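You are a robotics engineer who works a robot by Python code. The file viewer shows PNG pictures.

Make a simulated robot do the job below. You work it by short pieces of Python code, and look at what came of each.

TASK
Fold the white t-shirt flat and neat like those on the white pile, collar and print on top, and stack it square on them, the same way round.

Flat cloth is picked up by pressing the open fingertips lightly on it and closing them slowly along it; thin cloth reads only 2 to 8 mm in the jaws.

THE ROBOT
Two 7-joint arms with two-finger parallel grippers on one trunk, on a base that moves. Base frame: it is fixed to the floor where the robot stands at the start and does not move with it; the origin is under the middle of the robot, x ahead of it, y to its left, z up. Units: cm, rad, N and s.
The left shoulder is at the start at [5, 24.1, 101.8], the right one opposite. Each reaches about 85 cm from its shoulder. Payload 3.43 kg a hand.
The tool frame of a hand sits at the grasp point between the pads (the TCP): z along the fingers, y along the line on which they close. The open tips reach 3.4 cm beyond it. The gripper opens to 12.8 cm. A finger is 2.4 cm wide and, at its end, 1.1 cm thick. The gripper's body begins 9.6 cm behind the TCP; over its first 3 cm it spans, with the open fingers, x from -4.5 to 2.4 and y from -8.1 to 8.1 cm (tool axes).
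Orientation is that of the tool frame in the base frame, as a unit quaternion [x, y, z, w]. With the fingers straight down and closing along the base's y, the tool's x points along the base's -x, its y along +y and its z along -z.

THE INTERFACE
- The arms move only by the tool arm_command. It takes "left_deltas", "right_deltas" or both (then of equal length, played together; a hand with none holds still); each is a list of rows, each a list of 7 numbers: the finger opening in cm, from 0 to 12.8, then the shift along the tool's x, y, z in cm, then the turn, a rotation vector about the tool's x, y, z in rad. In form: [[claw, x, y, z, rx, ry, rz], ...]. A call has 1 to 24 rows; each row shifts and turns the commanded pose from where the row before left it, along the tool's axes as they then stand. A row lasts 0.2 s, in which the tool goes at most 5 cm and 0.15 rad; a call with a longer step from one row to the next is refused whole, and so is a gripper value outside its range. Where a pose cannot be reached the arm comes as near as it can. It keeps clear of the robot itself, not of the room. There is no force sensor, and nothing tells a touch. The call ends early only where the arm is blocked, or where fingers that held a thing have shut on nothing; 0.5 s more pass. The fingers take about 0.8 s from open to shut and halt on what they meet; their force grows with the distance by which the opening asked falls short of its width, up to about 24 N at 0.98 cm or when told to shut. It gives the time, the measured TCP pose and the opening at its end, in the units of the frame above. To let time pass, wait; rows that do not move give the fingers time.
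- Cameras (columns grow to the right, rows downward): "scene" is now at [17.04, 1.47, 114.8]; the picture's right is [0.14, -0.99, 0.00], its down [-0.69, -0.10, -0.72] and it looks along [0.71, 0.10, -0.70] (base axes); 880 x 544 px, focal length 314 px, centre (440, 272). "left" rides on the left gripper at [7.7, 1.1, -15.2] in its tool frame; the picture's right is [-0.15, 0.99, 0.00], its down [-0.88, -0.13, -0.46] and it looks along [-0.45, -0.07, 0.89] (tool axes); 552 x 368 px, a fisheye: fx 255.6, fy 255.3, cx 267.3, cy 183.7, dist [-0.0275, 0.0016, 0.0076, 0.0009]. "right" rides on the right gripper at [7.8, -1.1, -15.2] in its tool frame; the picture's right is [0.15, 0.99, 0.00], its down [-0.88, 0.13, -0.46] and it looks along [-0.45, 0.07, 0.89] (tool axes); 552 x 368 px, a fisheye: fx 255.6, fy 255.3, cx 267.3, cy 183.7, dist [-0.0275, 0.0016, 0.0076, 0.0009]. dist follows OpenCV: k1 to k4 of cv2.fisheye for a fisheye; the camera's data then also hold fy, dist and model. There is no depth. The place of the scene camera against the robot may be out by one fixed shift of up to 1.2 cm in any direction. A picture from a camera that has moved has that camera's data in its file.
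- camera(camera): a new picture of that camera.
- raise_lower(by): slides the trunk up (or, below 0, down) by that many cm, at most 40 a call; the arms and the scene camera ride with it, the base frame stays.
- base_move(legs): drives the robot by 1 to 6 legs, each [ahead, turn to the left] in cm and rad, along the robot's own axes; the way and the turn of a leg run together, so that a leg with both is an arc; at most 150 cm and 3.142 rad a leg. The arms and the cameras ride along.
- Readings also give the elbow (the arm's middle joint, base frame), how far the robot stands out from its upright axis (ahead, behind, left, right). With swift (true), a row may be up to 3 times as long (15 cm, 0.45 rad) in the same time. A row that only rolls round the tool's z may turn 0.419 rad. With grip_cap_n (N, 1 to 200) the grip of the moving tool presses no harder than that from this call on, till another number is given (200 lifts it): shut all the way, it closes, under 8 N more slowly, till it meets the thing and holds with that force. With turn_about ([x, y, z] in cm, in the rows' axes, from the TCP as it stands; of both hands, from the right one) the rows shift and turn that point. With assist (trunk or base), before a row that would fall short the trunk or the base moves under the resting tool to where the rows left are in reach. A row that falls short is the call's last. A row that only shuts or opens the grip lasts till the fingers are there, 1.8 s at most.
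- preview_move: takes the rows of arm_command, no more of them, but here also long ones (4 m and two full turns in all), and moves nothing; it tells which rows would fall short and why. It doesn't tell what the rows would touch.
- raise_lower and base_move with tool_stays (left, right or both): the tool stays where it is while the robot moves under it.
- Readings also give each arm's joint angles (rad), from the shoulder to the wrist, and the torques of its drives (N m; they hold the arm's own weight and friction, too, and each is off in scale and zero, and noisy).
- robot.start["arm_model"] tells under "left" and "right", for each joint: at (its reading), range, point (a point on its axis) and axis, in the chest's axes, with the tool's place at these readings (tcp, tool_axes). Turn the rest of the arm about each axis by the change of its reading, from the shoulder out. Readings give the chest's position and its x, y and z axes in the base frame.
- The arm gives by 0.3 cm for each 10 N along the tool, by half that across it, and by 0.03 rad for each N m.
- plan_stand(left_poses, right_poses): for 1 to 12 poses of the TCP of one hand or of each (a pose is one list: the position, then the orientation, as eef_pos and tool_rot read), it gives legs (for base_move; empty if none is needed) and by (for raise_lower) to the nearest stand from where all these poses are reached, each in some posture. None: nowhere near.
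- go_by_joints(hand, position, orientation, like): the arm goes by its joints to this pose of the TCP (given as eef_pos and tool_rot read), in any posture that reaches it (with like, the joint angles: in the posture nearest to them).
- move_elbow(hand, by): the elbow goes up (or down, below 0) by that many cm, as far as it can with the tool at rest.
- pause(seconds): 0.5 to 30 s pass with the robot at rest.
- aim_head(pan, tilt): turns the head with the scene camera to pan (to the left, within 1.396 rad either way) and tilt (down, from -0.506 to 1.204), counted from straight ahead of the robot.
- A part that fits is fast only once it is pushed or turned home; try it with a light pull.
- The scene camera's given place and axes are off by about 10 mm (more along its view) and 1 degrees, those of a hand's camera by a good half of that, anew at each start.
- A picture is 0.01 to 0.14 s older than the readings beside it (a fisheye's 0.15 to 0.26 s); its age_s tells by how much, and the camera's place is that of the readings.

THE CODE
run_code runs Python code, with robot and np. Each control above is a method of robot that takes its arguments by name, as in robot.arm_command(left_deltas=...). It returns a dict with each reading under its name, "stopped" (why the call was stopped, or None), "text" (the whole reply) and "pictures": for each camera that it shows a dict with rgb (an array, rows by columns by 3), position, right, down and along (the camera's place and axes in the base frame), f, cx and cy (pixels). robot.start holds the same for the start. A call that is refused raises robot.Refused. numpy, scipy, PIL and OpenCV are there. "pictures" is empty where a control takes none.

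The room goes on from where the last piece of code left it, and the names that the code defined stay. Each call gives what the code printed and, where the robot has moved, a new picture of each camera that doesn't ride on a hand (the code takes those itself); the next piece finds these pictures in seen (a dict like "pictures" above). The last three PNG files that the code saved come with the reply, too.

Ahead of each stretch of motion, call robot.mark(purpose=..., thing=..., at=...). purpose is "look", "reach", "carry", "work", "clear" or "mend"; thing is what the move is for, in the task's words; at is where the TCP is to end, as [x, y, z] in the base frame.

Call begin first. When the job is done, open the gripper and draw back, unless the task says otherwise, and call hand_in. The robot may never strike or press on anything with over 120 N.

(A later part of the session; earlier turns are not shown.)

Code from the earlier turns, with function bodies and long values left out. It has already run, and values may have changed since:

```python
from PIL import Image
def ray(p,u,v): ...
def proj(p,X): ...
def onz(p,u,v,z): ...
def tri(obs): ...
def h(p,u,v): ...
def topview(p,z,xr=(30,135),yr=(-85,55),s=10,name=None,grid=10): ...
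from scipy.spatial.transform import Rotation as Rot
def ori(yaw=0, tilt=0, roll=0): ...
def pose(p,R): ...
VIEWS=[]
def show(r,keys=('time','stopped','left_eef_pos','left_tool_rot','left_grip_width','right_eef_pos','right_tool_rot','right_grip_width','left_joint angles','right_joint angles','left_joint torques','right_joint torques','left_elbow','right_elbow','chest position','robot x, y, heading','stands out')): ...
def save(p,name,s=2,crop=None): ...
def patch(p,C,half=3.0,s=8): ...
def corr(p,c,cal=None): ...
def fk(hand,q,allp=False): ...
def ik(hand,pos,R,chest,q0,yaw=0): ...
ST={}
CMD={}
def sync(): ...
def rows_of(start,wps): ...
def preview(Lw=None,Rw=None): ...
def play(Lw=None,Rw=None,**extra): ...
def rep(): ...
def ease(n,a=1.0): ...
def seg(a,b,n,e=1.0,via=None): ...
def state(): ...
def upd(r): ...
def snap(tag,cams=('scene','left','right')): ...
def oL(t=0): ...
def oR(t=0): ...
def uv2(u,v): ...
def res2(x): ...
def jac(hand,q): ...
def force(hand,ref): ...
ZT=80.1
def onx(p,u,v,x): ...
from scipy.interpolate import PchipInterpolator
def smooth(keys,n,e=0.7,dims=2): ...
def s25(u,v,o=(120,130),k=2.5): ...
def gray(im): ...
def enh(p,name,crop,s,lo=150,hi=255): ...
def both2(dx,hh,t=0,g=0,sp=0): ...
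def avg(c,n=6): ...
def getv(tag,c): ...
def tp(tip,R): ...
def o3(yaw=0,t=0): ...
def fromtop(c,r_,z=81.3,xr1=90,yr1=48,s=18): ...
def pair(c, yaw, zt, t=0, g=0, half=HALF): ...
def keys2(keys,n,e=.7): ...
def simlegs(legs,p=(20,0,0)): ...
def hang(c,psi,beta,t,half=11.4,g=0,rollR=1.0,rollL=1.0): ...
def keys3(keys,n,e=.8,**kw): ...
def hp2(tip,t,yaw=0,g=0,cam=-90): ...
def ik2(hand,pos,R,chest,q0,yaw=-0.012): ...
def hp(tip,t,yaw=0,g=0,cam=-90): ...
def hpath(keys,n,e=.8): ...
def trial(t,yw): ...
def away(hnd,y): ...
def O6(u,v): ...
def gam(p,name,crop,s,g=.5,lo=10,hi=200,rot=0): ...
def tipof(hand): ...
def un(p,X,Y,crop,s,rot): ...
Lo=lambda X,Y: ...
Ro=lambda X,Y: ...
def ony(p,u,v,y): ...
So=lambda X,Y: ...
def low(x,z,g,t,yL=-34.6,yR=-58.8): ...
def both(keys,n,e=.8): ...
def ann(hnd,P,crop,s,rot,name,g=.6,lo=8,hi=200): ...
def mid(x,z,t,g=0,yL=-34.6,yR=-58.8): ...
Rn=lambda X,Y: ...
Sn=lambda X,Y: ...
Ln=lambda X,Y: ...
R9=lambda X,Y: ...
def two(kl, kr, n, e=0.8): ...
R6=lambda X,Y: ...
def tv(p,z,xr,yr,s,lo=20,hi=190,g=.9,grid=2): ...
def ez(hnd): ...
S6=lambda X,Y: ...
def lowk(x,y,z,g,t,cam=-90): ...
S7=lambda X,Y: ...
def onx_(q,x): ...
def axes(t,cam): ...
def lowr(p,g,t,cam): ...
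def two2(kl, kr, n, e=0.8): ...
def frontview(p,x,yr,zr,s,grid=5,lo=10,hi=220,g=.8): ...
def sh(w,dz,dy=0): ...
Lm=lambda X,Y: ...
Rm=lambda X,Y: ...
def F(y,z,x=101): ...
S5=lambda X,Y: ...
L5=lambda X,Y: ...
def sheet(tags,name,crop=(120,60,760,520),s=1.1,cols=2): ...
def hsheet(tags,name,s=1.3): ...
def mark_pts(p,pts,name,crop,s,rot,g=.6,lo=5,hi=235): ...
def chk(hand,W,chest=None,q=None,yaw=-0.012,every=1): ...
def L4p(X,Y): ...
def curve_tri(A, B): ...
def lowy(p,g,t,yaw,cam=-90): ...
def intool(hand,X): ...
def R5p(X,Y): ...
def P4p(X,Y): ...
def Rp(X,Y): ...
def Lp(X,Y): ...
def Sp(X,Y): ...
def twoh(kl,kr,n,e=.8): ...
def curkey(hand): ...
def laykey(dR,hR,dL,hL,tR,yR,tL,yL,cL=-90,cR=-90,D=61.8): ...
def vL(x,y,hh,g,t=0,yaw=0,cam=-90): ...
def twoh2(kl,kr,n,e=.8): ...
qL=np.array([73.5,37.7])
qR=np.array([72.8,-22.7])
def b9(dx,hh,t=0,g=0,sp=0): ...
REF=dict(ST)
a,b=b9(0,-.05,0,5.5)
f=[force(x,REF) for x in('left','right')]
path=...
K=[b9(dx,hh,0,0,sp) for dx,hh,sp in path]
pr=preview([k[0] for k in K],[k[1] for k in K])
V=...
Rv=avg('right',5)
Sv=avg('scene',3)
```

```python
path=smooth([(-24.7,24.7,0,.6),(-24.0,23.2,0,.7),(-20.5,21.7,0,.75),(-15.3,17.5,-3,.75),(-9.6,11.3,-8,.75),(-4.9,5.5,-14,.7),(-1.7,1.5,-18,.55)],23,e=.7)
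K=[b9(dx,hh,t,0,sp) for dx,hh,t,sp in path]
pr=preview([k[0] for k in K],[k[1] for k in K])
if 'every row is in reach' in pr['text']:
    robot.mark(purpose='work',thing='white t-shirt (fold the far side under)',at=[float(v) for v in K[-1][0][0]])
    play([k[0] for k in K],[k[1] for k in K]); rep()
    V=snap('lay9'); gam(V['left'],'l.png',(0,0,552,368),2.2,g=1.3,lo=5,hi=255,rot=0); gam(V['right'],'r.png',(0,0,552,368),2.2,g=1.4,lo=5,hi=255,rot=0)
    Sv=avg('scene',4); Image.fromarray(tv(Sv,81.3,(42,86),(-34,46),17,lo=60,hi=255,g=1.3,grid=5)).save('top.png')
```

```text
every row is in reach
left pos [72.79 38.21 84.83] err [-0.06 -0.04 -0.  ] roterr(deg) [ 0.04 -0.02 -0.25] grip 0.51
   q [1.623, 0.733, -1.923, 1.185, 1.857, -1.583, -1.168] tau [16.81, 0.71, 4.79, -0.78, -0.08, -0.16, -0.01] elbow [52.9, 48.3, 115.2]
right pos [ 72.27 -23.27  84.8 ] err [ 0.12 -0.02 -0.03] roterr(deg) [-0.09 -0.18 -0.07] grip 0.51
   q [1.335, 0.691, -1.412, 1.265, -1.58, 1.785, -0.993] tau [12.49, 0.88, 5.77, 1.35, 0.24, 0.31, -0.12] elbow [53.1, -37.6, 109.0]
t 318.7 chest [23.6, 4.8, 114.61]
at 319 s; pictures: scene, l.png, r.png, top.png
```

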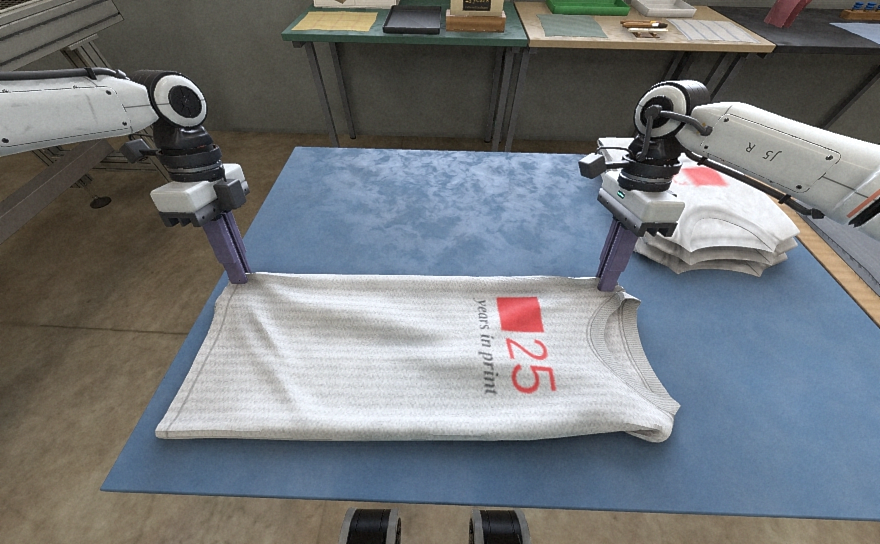

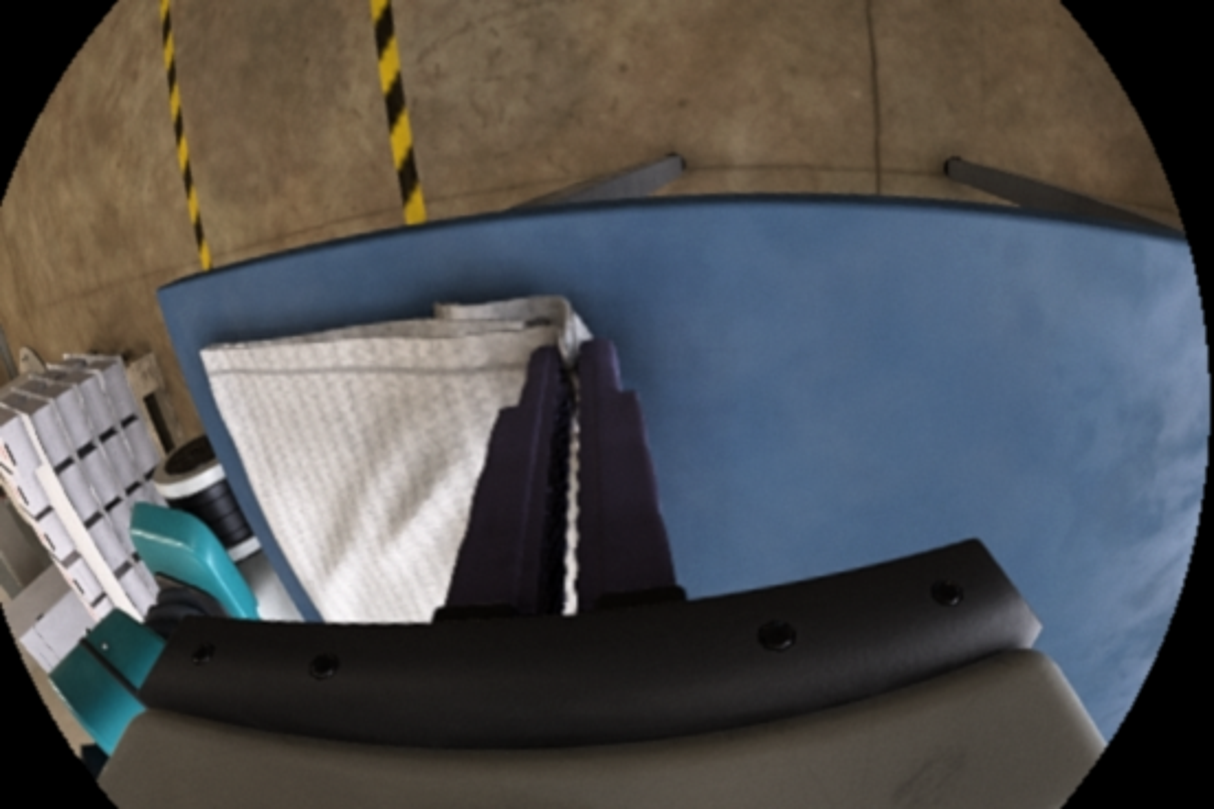

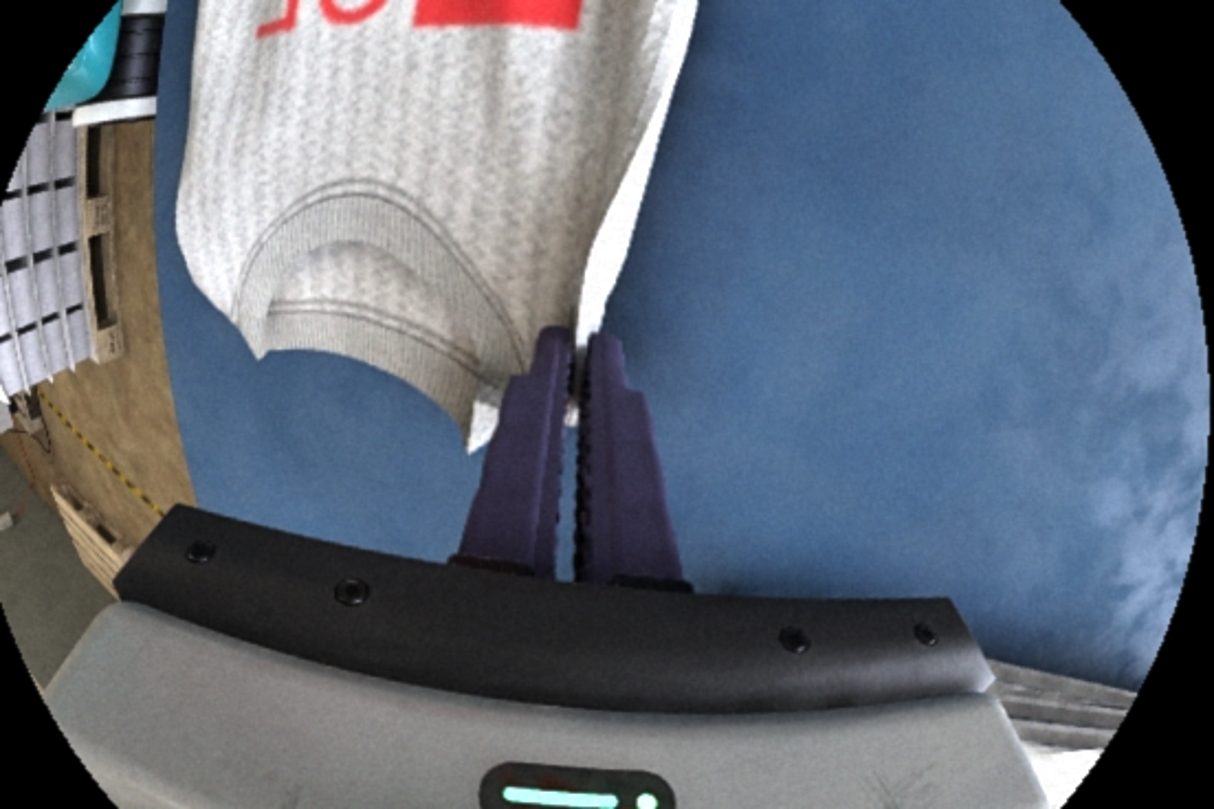

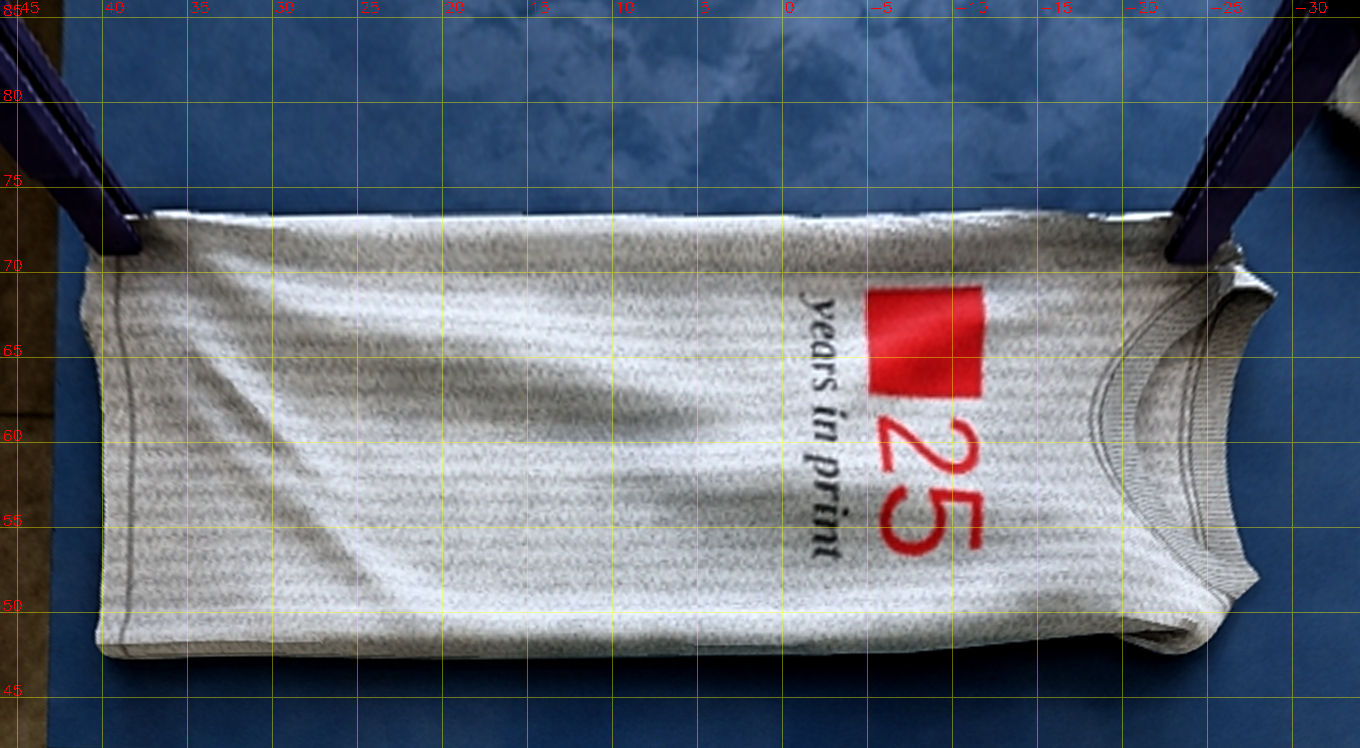

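```python
L9=getv('lift9','left')
for q in[(705,213),(716,300),(724,420),(728,520),(724,595),(565,230)]: print(onz(L9,q[0]/2.2,q[1]/2.2,80.6).round(1))
Ly=getv('lay9','left'); print('far flap corner',onz(Ly,437/2.2,305/2.2,80.5).round(1))
def pr2(c,psi,H,t=0,rho=0,g=0,roll=0):
    W=Rot.from_rotvec([0,-np.radians(t),0])*Rot.from_rotvec([0,0,np.radians(psi)])
    d=Rot.from_rotvec([0,0,np.radians(psi)]).apply([H,0,0]); c=np.array(c,float)
    RL=W*ori(0,rho); RR=W*ori(180,-rho)
    dz=np.array([0,0,roll])
    return (tp(c-d+dz,RL),RL,g),(tp(c+d-dz,RR),RR,g)
C0=np.array([61.0,7.3]); HH=6.3
Ka=[b9(-1.2,1.15,-18,0,.4),b9(-0.9,1.0,-18,0,.3),b9(-0.9,1.0,-18,1.4,.3),b9(-0.85,1.1,-18,2.6,.3),b9(-0.6,1.9,-17,2.6,.3),b9(-0.1,3.4,-15,2.8,.3),b9(0.2,5.2,-12,3.2,.3)]
for rho in (0,3,6):
    a,b=pr2((*C0,ZT+4),0,HH,0,rho,7)
    Lw=[k[0] for k in Ka]+seg(Ka[-1][0],a,17,e=.7,via=[62,32,94]); Rw=[k[1] for k in Ka]+seg(Ka[-1][1],b,17,e=.7,via=[73,-18,94])
    print(rho,max(np.linalg.norm(r[4:]) for r in rows_of(CMD['right'],Rw))); pr=preview(Lw,Rw)
chk('left',Lw,yaw=0,every=12);chk('right',Rw,yaw=0,every=12);
```

```text
[58.7 39.5 80.6]
[58.9 32.4 80.6]
[59.1 21.3 80.6]
[59.3  9.8 80.6]
[59.  -1.2 80.6]
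[47.9 39.5 80.6]
far flap corner [65.8 40.7 80.5]
0 0.12549471311785926
every row is in reach
3 0.12511621529772513
every row is in reach
6 0.12484512357264617
every row is in reach
0 [72.3 38.1 81.2] [ 1.61  0.71 -1.92  1.15  1.86 -1.58 -1.18] err 0.0 elbow [ 53.  48. 115.]
12 [66.9 32.4 87.4] [ 1.81  0.96 -1.9   1.77  1.81 -1.46 -0.33] err 0.0 elbow [ 48.  53. 119.]
23 [54.7  7.3 84.1] [ 1.77  0.26 -1.87  2.17  1.49 -1.29  1.91] err 0.0 elbow [ 59.  35. 120.]
0 [ 71.6 -23.1  81.2] [ 1.41  0.68 -1.55  1.23 -1.5   1.72 -1.01] err 0.0 elbow [ 54. -37. 111.]
12 [ 72.2 -18.   87.5] [ 1.54  0.69 -1.54  1.44 -1.46  1.69 -0.33] err 0.0 elbow [ 54. -38. 114.]
23 [67.3  7.3 84.1] [ 1.51  0.11 -1.61  1.39 -1.52  1.55  1.27] err 0.0 elbow [ 60. -21. 113.]
at 319 s; pictures: scene
```

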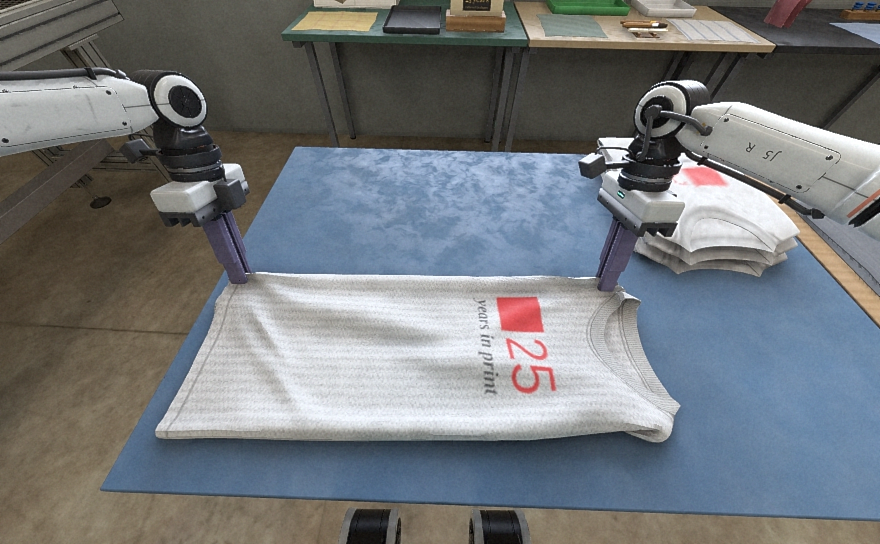

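```python
C0=np.array([61.2,7.3]); HH=6.4; RHO=3
a,b=pr2((*C0,ZT+4.2),0,HH,0,RHO,7)
Lw=[k[0] for k in Ka]+seg(Ka[-1][0],a,17,e=.7,via=[62,32,94]); Rw=[k[1] for k in Ka]+seg(Ka[-1][1],b,17,e=.7,via=[73,-18,94])
pr=preview(Lw,Rw)
if 'every row is in reach' in pr['text']:
    robot.mark(purpose='clear',thing='white t-shirt (far fold)',at=[float(v) for v in Lw[6][0]])
    play(Lw[:7],Rw[:7])
    V=snap('rel9',('scene',)); S9=corr(V['scene'],'scene')
    robot.mark(purpose='reach',thing='white t-shirt (half-way line)',at=[float(v) for v in a[0]])
    play(Lw[7:],Rw[7:]); rep()
    V=snap('hover10'); gam(V['left'],'l.png',(0,0,552,368),2.2,g=1.3,lo=5,hi=255,rot=0); gam(V['right'],'r.png',(0,0,552,368),2.2,g=1.4,lo=5,hi=255,rot=0)
    Sv=avg('scene',4); Image.fromarray(np.vstack([tv(S9,81.3,(42,80),(-34,46),17,lo=60,hi=255,g=1.3,grid=5),tv(Sv,81.3,(42,80),(-34,46),17,lo=60,hi=255,g=1.3,grid=5)])).save('top.png')
```

```text
every row is in reach
left pos [54.56  7.26 87.65] err [-0.06 -0.04 -0.05] roterr(deg) [0.11 0.02 0.  ] grip 7.06
   q [1.799, 0.267, -1.888, 2.131, 1.574, -1.253, 1.838] tau [12.07, 1.11, 4.22, -0.25, 0.02, -0.1, -0.08] elbow [58.4, 35.2, 120.9]
right pos [67.95  7.27 87.71] err [ 0.17 -0.03  0.01] roterr(deg) [ 0.11 -0.02 -0.23] grip 7.06
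   q [1.377, 0.117, -1.428, 1.435, -1.728, 1.676, 1.302] tau [12.84, -0.83, 6.56, 1.57, 0.17, 0.01, -0.18] elbow [59.1, -21.01, 108.9]
t 329.5 chest [23.61, 4.79, 114.62]
at 330 s; pictures: scene, l.png, r.png, top.png
```

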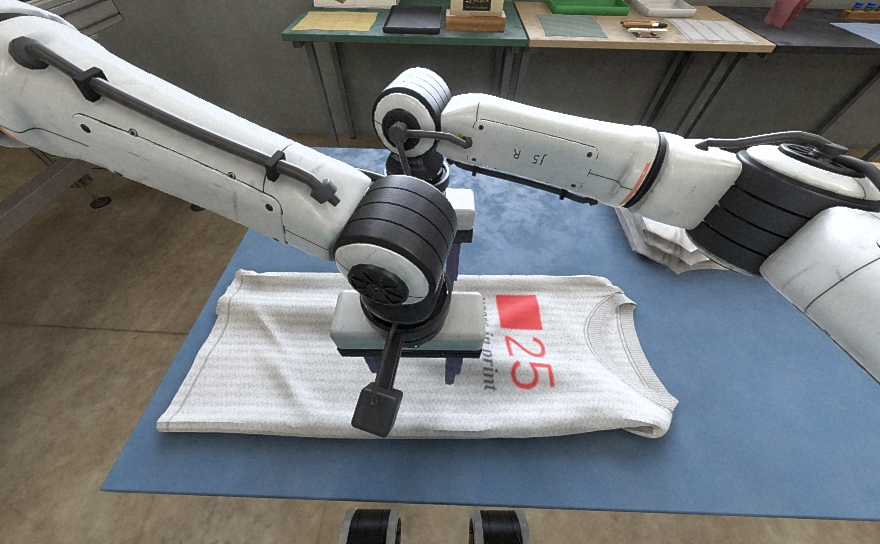

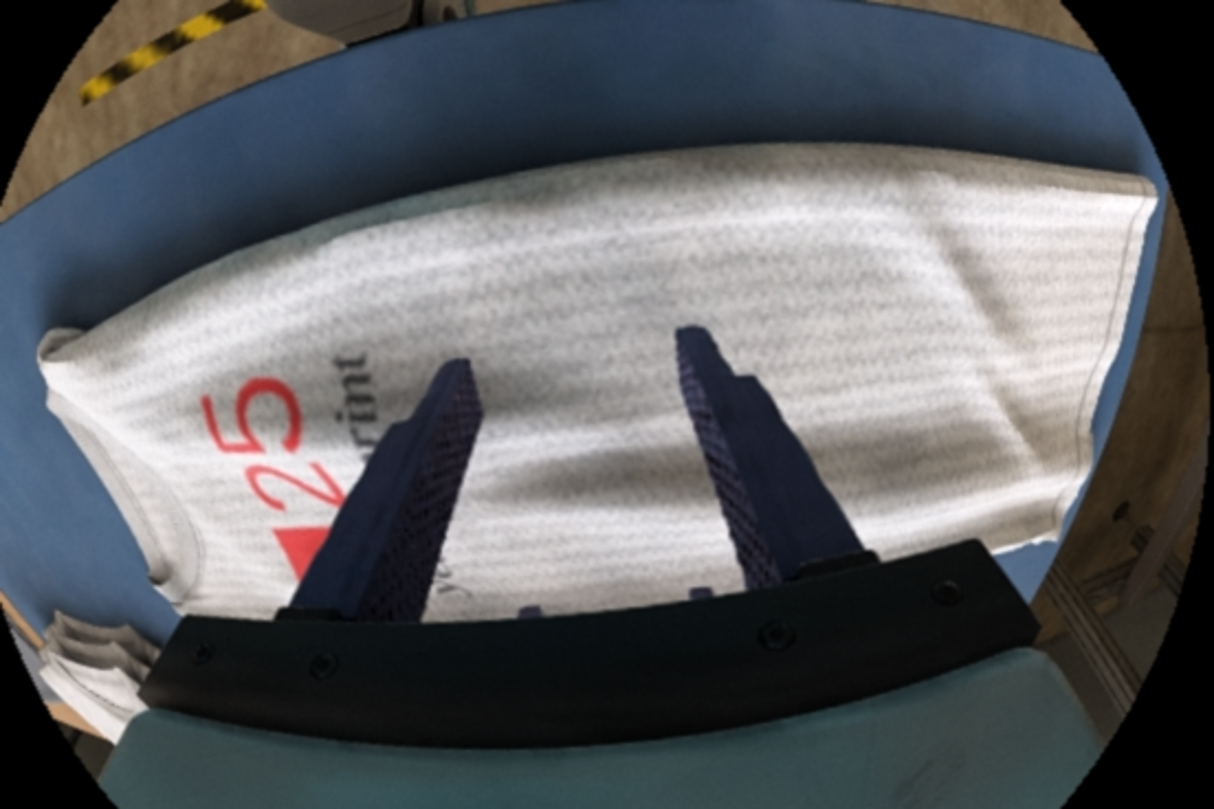

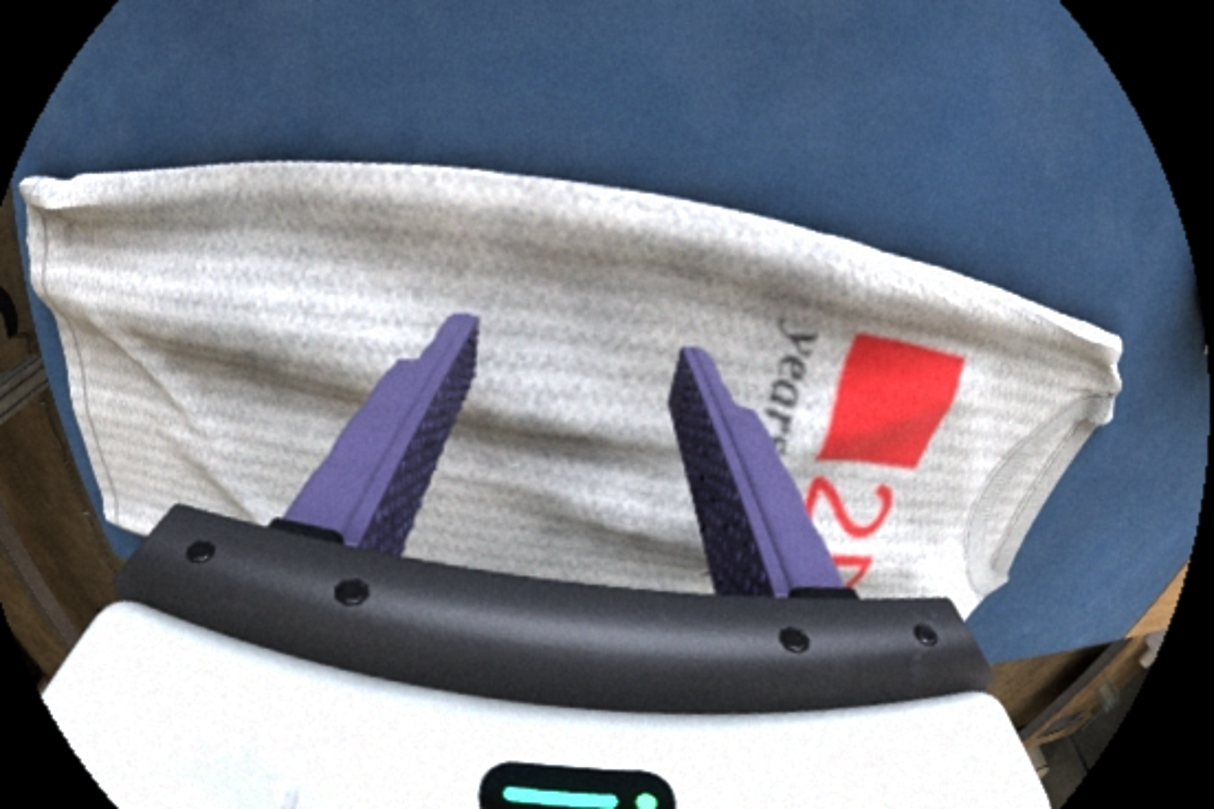

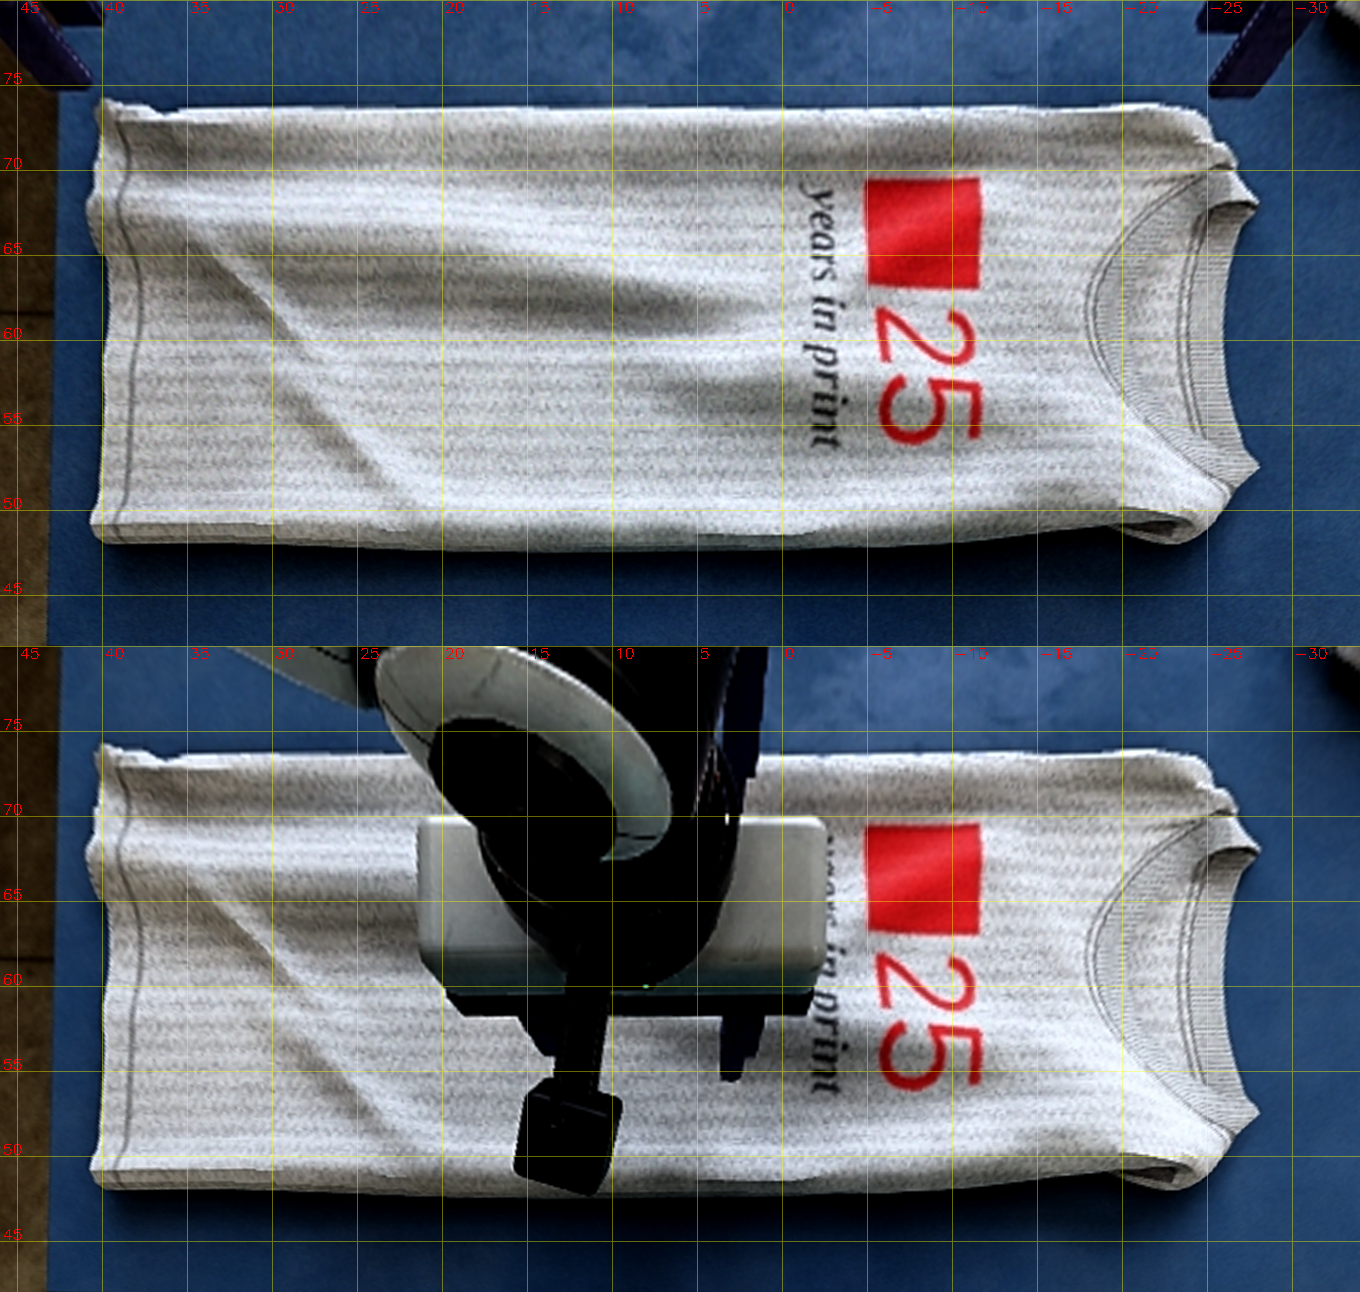

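```python
a,b=pr2((*C0,ZT+1.5),0,HH,0,RHO,7)
play(seg(CMD['left'],a,3),seg(CMD['right'],b,3)); REF=dict(ST)
a,b=pr2((*C0,ZT+0.17),0,HH,0,RHO,7); play(seg(CMD['left'],a,3,0),seg(CMD['right'],b,3,0)); f=[force(x,REF) for x in('left','right')]; print(f,ez('left'),ez('right'))
V=snap('press10'); gam(V['left'],'l.png',(0,0,552,368),2.2,g=1.3,lo=5,hi=255,rot=0); gam(V['right'],'r.png',(0,0,552,368),2.2,g=1.4,lo=5,hi=255,rot=0)
v=[v for v in VIEWS if v['tag']=='press3'][0]['st']; print(v['left_eef_pos'],v['right_eef_pos']); v=[v for v in VIEWS if v['tag']=='pinch3'][0]['st']; print(v['left_eef_pos'],v['right_eef_pos'],v['left_grip_width'],v['right_grip_width'])
print(ST['left_eef_pos'],ST['right_eef_pos'])
if min(ez('left'),ez('right'))>0.12 and max(f[0][2],f[1][2])<14:
    robot.mark(purpose='work',thing='white t-shirt (pinch the half-way line)',at=[54.6,4.5,83.7])
    K=[pr2((C0[0],C0[1]-(7-g)/2*.8,ZT+.15),0,HH,0,RHO,g) for g in np.linspace(7,0,17)[1:]]
    play([k[0] for k in K],[k[1] for k in K]); rep(); print([force(x,REF) for x in('left','right')])
    V=snap('pinch10'); gam(V['left'],'l.png',(0,0,552,368),2.2,g=1.3,lo=5,hi=255,rot=0); gam(V['right'],'r.png',(0,0,552,368),2.2,g=1.4,lo=5,hi=255,rot=0); save(V['scene'],'s.png',2.4,(130,220,700,470))
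```

```text
[array([0.99, 0.98, 4.55]), array([-0.12, -1.19,  4.09])] 0.2346595818344639 0.27465958183445593
[73.71, 3.98, 83.9] [51.22, 4.44, 83.88]
[73.7, 3.93, 83.95] [51.22, 4.42, 83.88] 0.81 0.67
[54.55, 7.21, 83.9] [67.96, 7.29, 83.94]
left pos [54.52  4.6  83.89] err [-0.1   0.1   0.24] roterr(deg) [ 0.35 -0.09 -0.11] grip 0.81
   q [1.723, 0.152, -1.939, 2.035, 1.501, -1.218, 1.874] tau [9.85, 0.06, 3.53, 0.1, -0.12, 0.56, -0.03] elbow [59.3, 31.8, 118.4]
right pos [67.91  4.71 83.98] err [0.13 0.21 0.33] roterr(deg) [ 0.34 -0.02 -0.01] grip 0.83
   q [1.319, 0.201, -1.464, 1.487, -1.768, 1.613, 1.272] tau [10.17, 0.17, 4.53, 1.1, -0.06, 0.48, -0.13] elbow [58.5, -23.5, 107.0]
t 335.6 chest [23.54, 4.83, 114.5]
[array([0.75, 3.19, 7.85]), array([0.4 , 1.87, 4.98])]
at 336 s; pictures: scene, l.png, r.png, s.png
```

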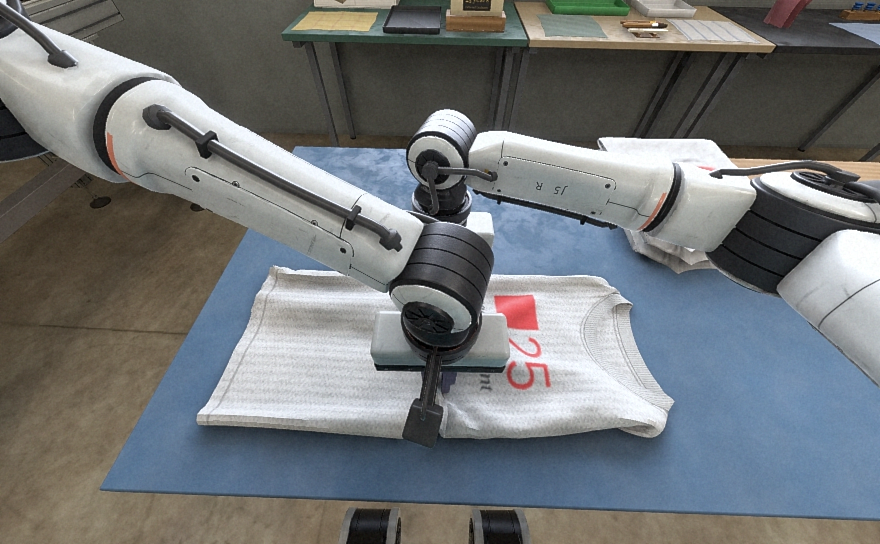

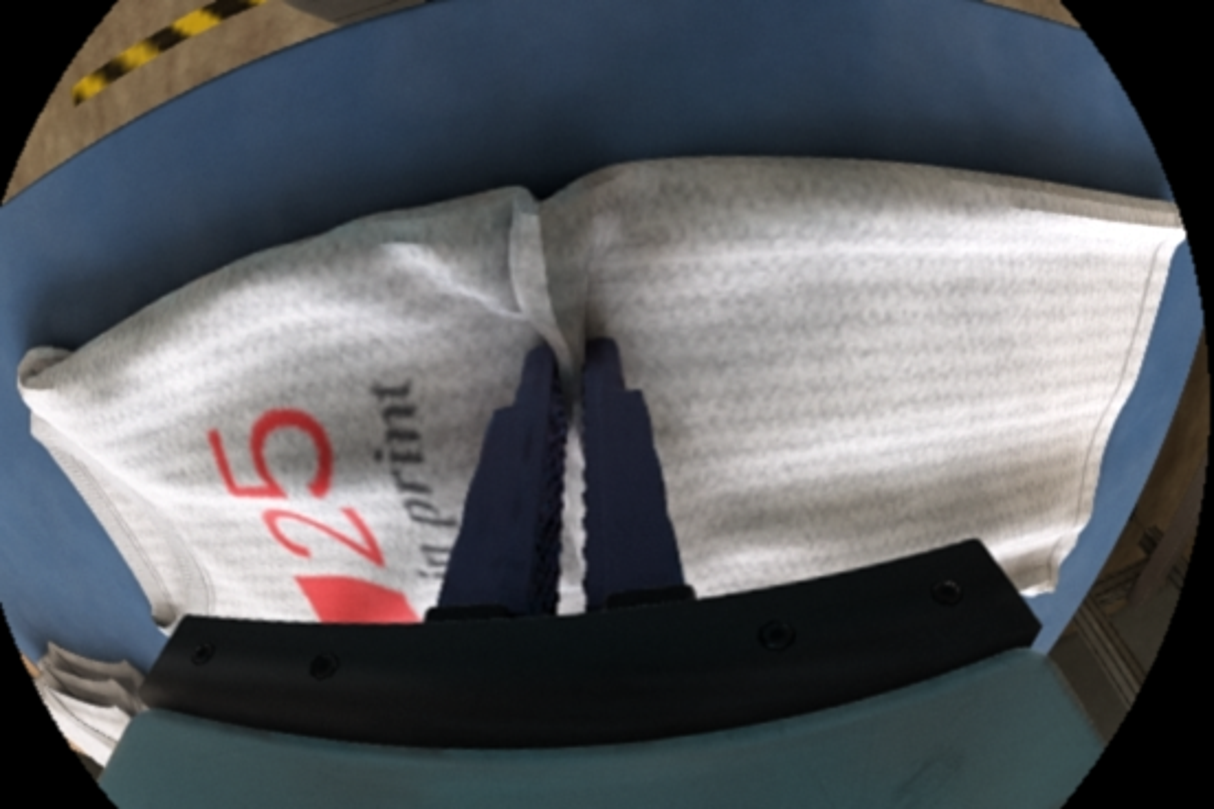

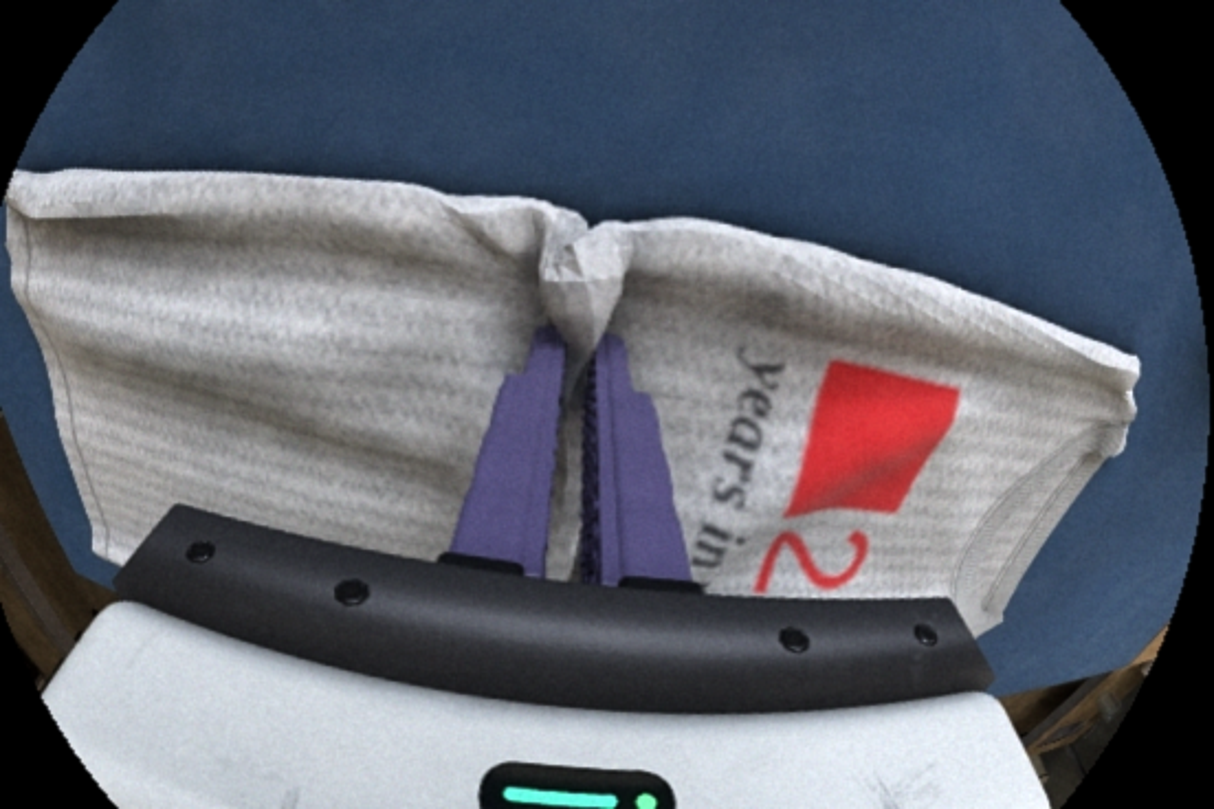

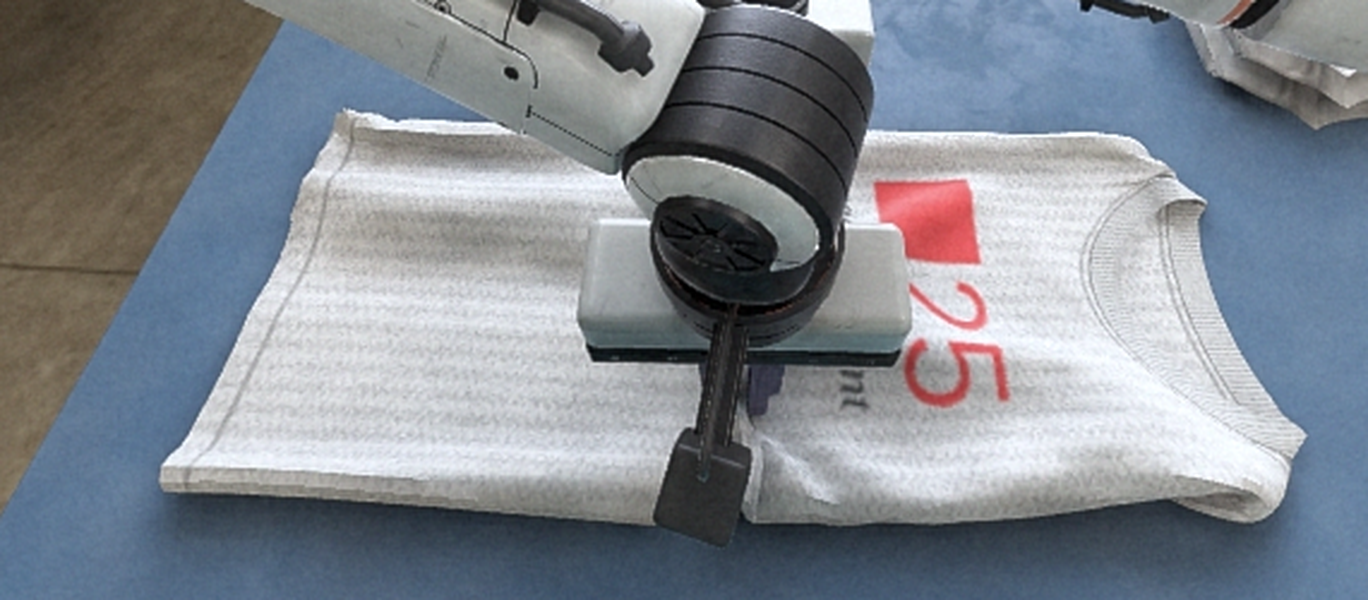

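```python
def keys4(keys,n,e=.8):
    # keys (x,y,z,psi,H,t,rho,roll)
    keys=np.array(keys,float); w=np.array([1,1,1,.25,0,.25,0,1])
    d=np.r_[0,np.cumsum(np.linalg.norm(np.diff(keys*w,axis=0),axis=1))]
    P_=PchipInterpolator(d/d[-1],keys)(np.minimum(ease(n,e),1))
    K=[pr2(k[:3],k[3],k[4],k[5],k[6],0,k[7]) for k in P_]
    return [k[0] for k in K],[k[1] for k in K]
H2=6.6
Lw,Rw=keys4([(61.2,4.5,ZT+.15,0,HH,0,3,0),(61.2,4.5,ZT+8,0,H2,0,3,0),(61.2,4.5,ZT+24,0,H2,1,3,0)],17,.7)
pr=preview(Lw,Rw)
if 'every row is in reach' in pr['text']:
    robot.mark(purpose='work',thing='white t-shirt (fold in half by lifting its middle)',at=[54.6,4.5,119.5])
    play(Lw,Rw); rep()
    V=snap('lift10a'); gam(V['left'],'l.png',(0,0,552,368),2.2,g=1.1,lo=5,hi=255,rot=0); gam(V['right'],'r.png',(0,0,552,368),2.2,g=1.2,lo=5,hi=255,rot=0)
```

```text
every row is in reach
left pos [ 54.35   4.48 107.49] err [-0.01 -0.02 -0.  ] roterr(deg) [ 0.12  0.45 -0.22] grip 0.74
   q [2.087, 0.243, -1.496, 1.925, 2.047, -1.587, 1.7] tau [11.36, 2.84, 4.71, -2.95, 0.03, -0.06, -0.08] elbow [55.1, 34.4, 129.8]
right pos [ 68.09   4.53 107.53] err [0.17 0.03 0.03] roterr(deg) [ 0.11  0.06 -0.12] grip 0.76
   q [1.881, 0.169, -1.461, 1.375, -1.26, 1.794, 1.26] tau [12.51, 0.49, 6.08, -1.74, 0.09, 0.06, -0.17] elbow [57.9, -22.6, 124.2]
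t 339.5 chest [23.61, 4.8, 114.62]
at 340 s; pictures: scene, l.png, r.png
```

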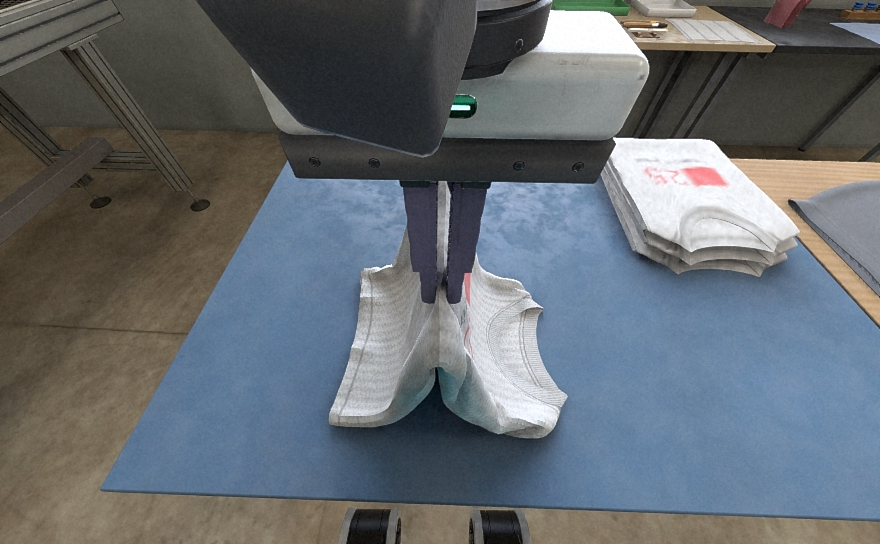

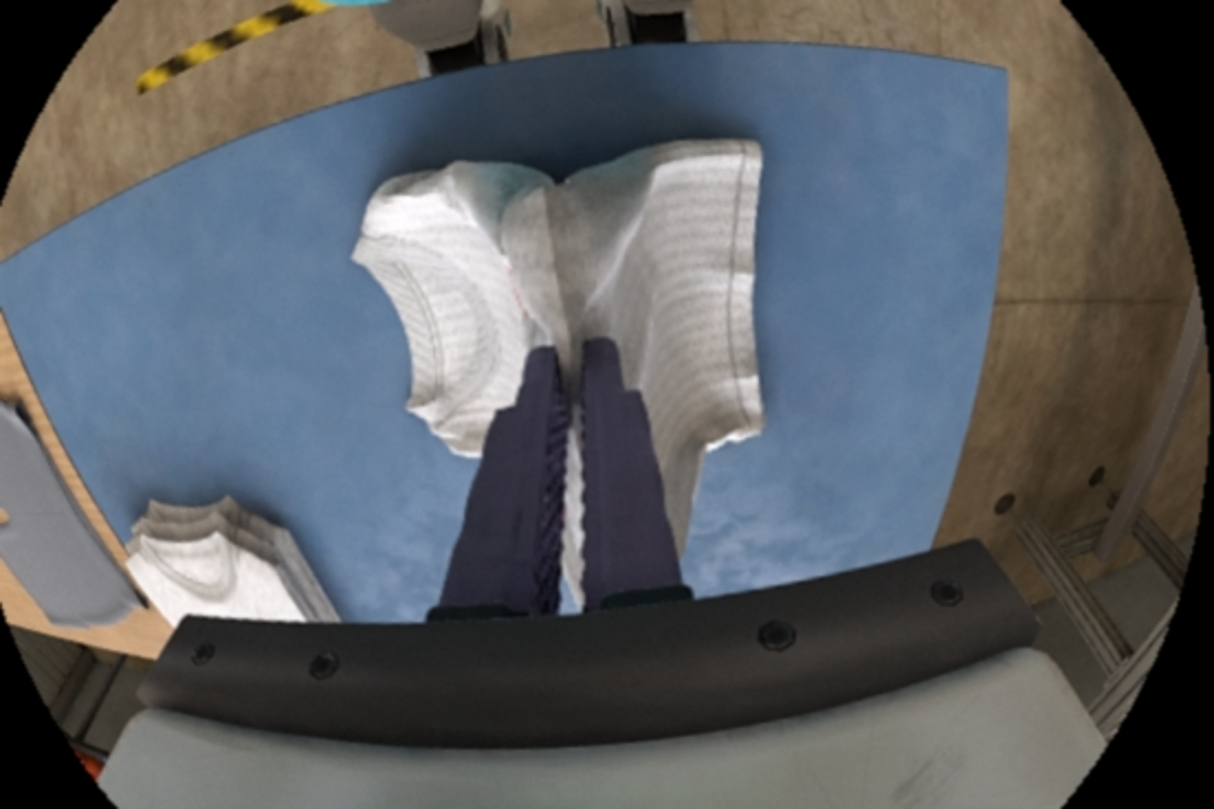

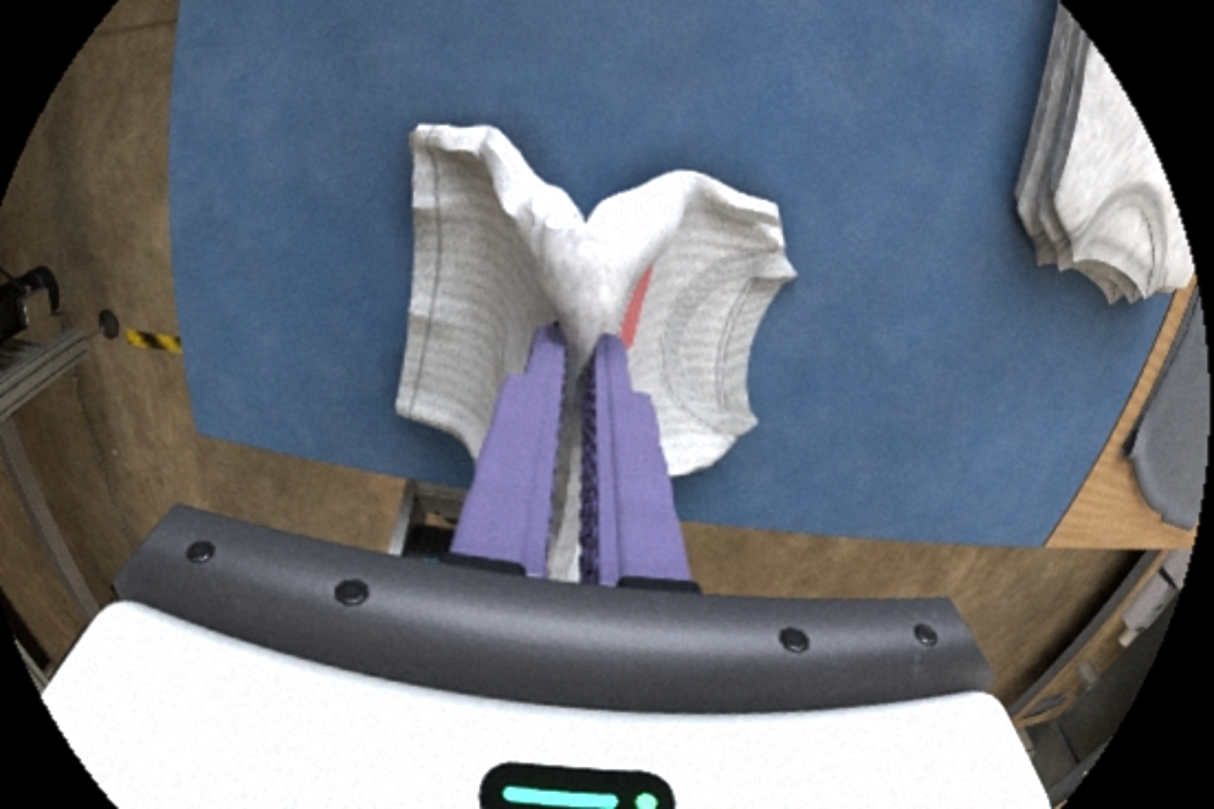

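```python
Lw,Rw=keys4([(61.2,4.5,ZT+24,0,H2,1,3,0),(61.2,4.5,ZT+30,0,H2,2,3,0),(61.6,4.5,ZT+35,0,H2,3,3,0)],13,.9)
pr=preview(Lw,Rw)
if 'every row is in reach' in pr['text']:
    play(Lw,Rw); rep()
    V=snap('lift10b'); gam(V['left'],'l.png',(100,0,420,260),3.6,g=1.0,lo=5,hi=255,rot=0); gam(V['right'],'r.png',(100,0,420,260),3.6,g=1.1,lo=5,hi=255,rot=0)
```

```text
left hand would fall short: row 10, 11, 12 (row 10: the arm would meet the robot's body; short by 1.0 cm and 0.0 rad; the last pose is in reach with the trunk moved by 5.0 cm; with assist the robot looks for a place from which the rows are in reach)
at 340 s; pictures: scene
```

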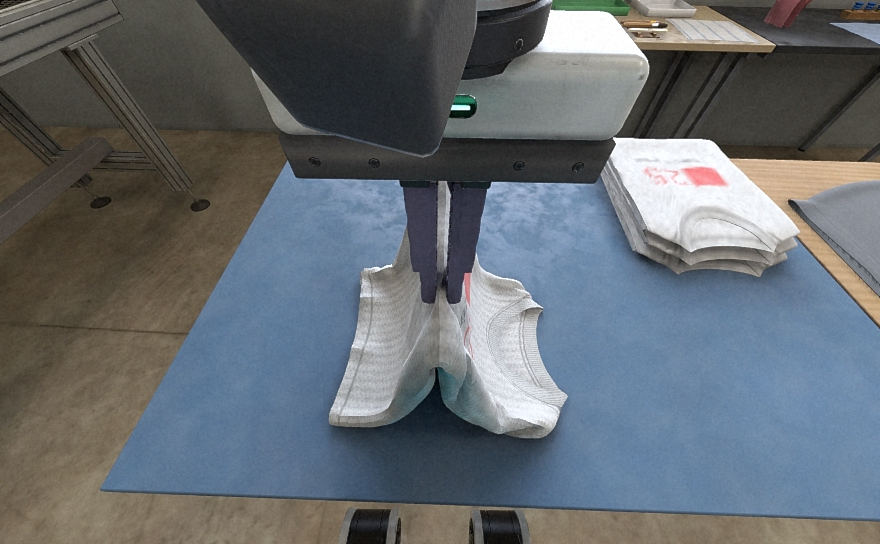

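```python
for dx,t in((2.5,1),(3.5,2),(4.5,3),(2,-1)):
    Lw,Rw=keys4([(61.2,4.5,ZT+24,0,H2,1,3,0),(61.2+dx*.35,4.5,ZT+30,0,H2,(1+t)/2,3,0),(61.2+dx,4.5,ZT+35,0,H2,t,3,0)],13,.9)
    pr=preview(Lw,Rw)
    if 'every row is in reach' in pr['text']: break
print(dx,t)
if 'every row is in reach' in pr['text']:
    play(Lw,Rw); rep()
    V=snap('lift10b'); gam(V['left'],'l.png',(100,0,420,260),3.6,g=1.0,lo=5,hi=255,rot=0); gam(V['right'],'r.png',(100,0,420,260),3.6,g=1.1,lo=5,hi=255,rot=0)
```

```text
every row is in reach
2.5 1
left pos [ 56.89   4.51 118.46] err [ 0.03  0.01 -0.03] roterr(deg) [ 0.12 -0.01 -0.11] grip 0.74
   q [2.215, 0.202, -1.386, 1.604, 2.161, -1.817, 1.529] tau [11.81, 2.54, 4.35, -3.14, -0.1, -0.06, -0.09] elbow [53.0, 33.2, 133.4]
right pos [ 70.61   4.51 118.51] err [0.19 0.01 0.01] roterr(deg) [-0.    0.18 -0.11] grip 0.76
   q [2.182, 0.023, -1.658, 0.939, -0.99, 1.888, 0.984] tau [12.22, 2.16, 4.68, -2.62, 0.02, 0.04, -0.12] elbow [54.1, -18.0, 132.3]
t 343.1 chest [23.62, 4.8, 114.68]
at 344 s; pictures: scene, l.png, r.png
```

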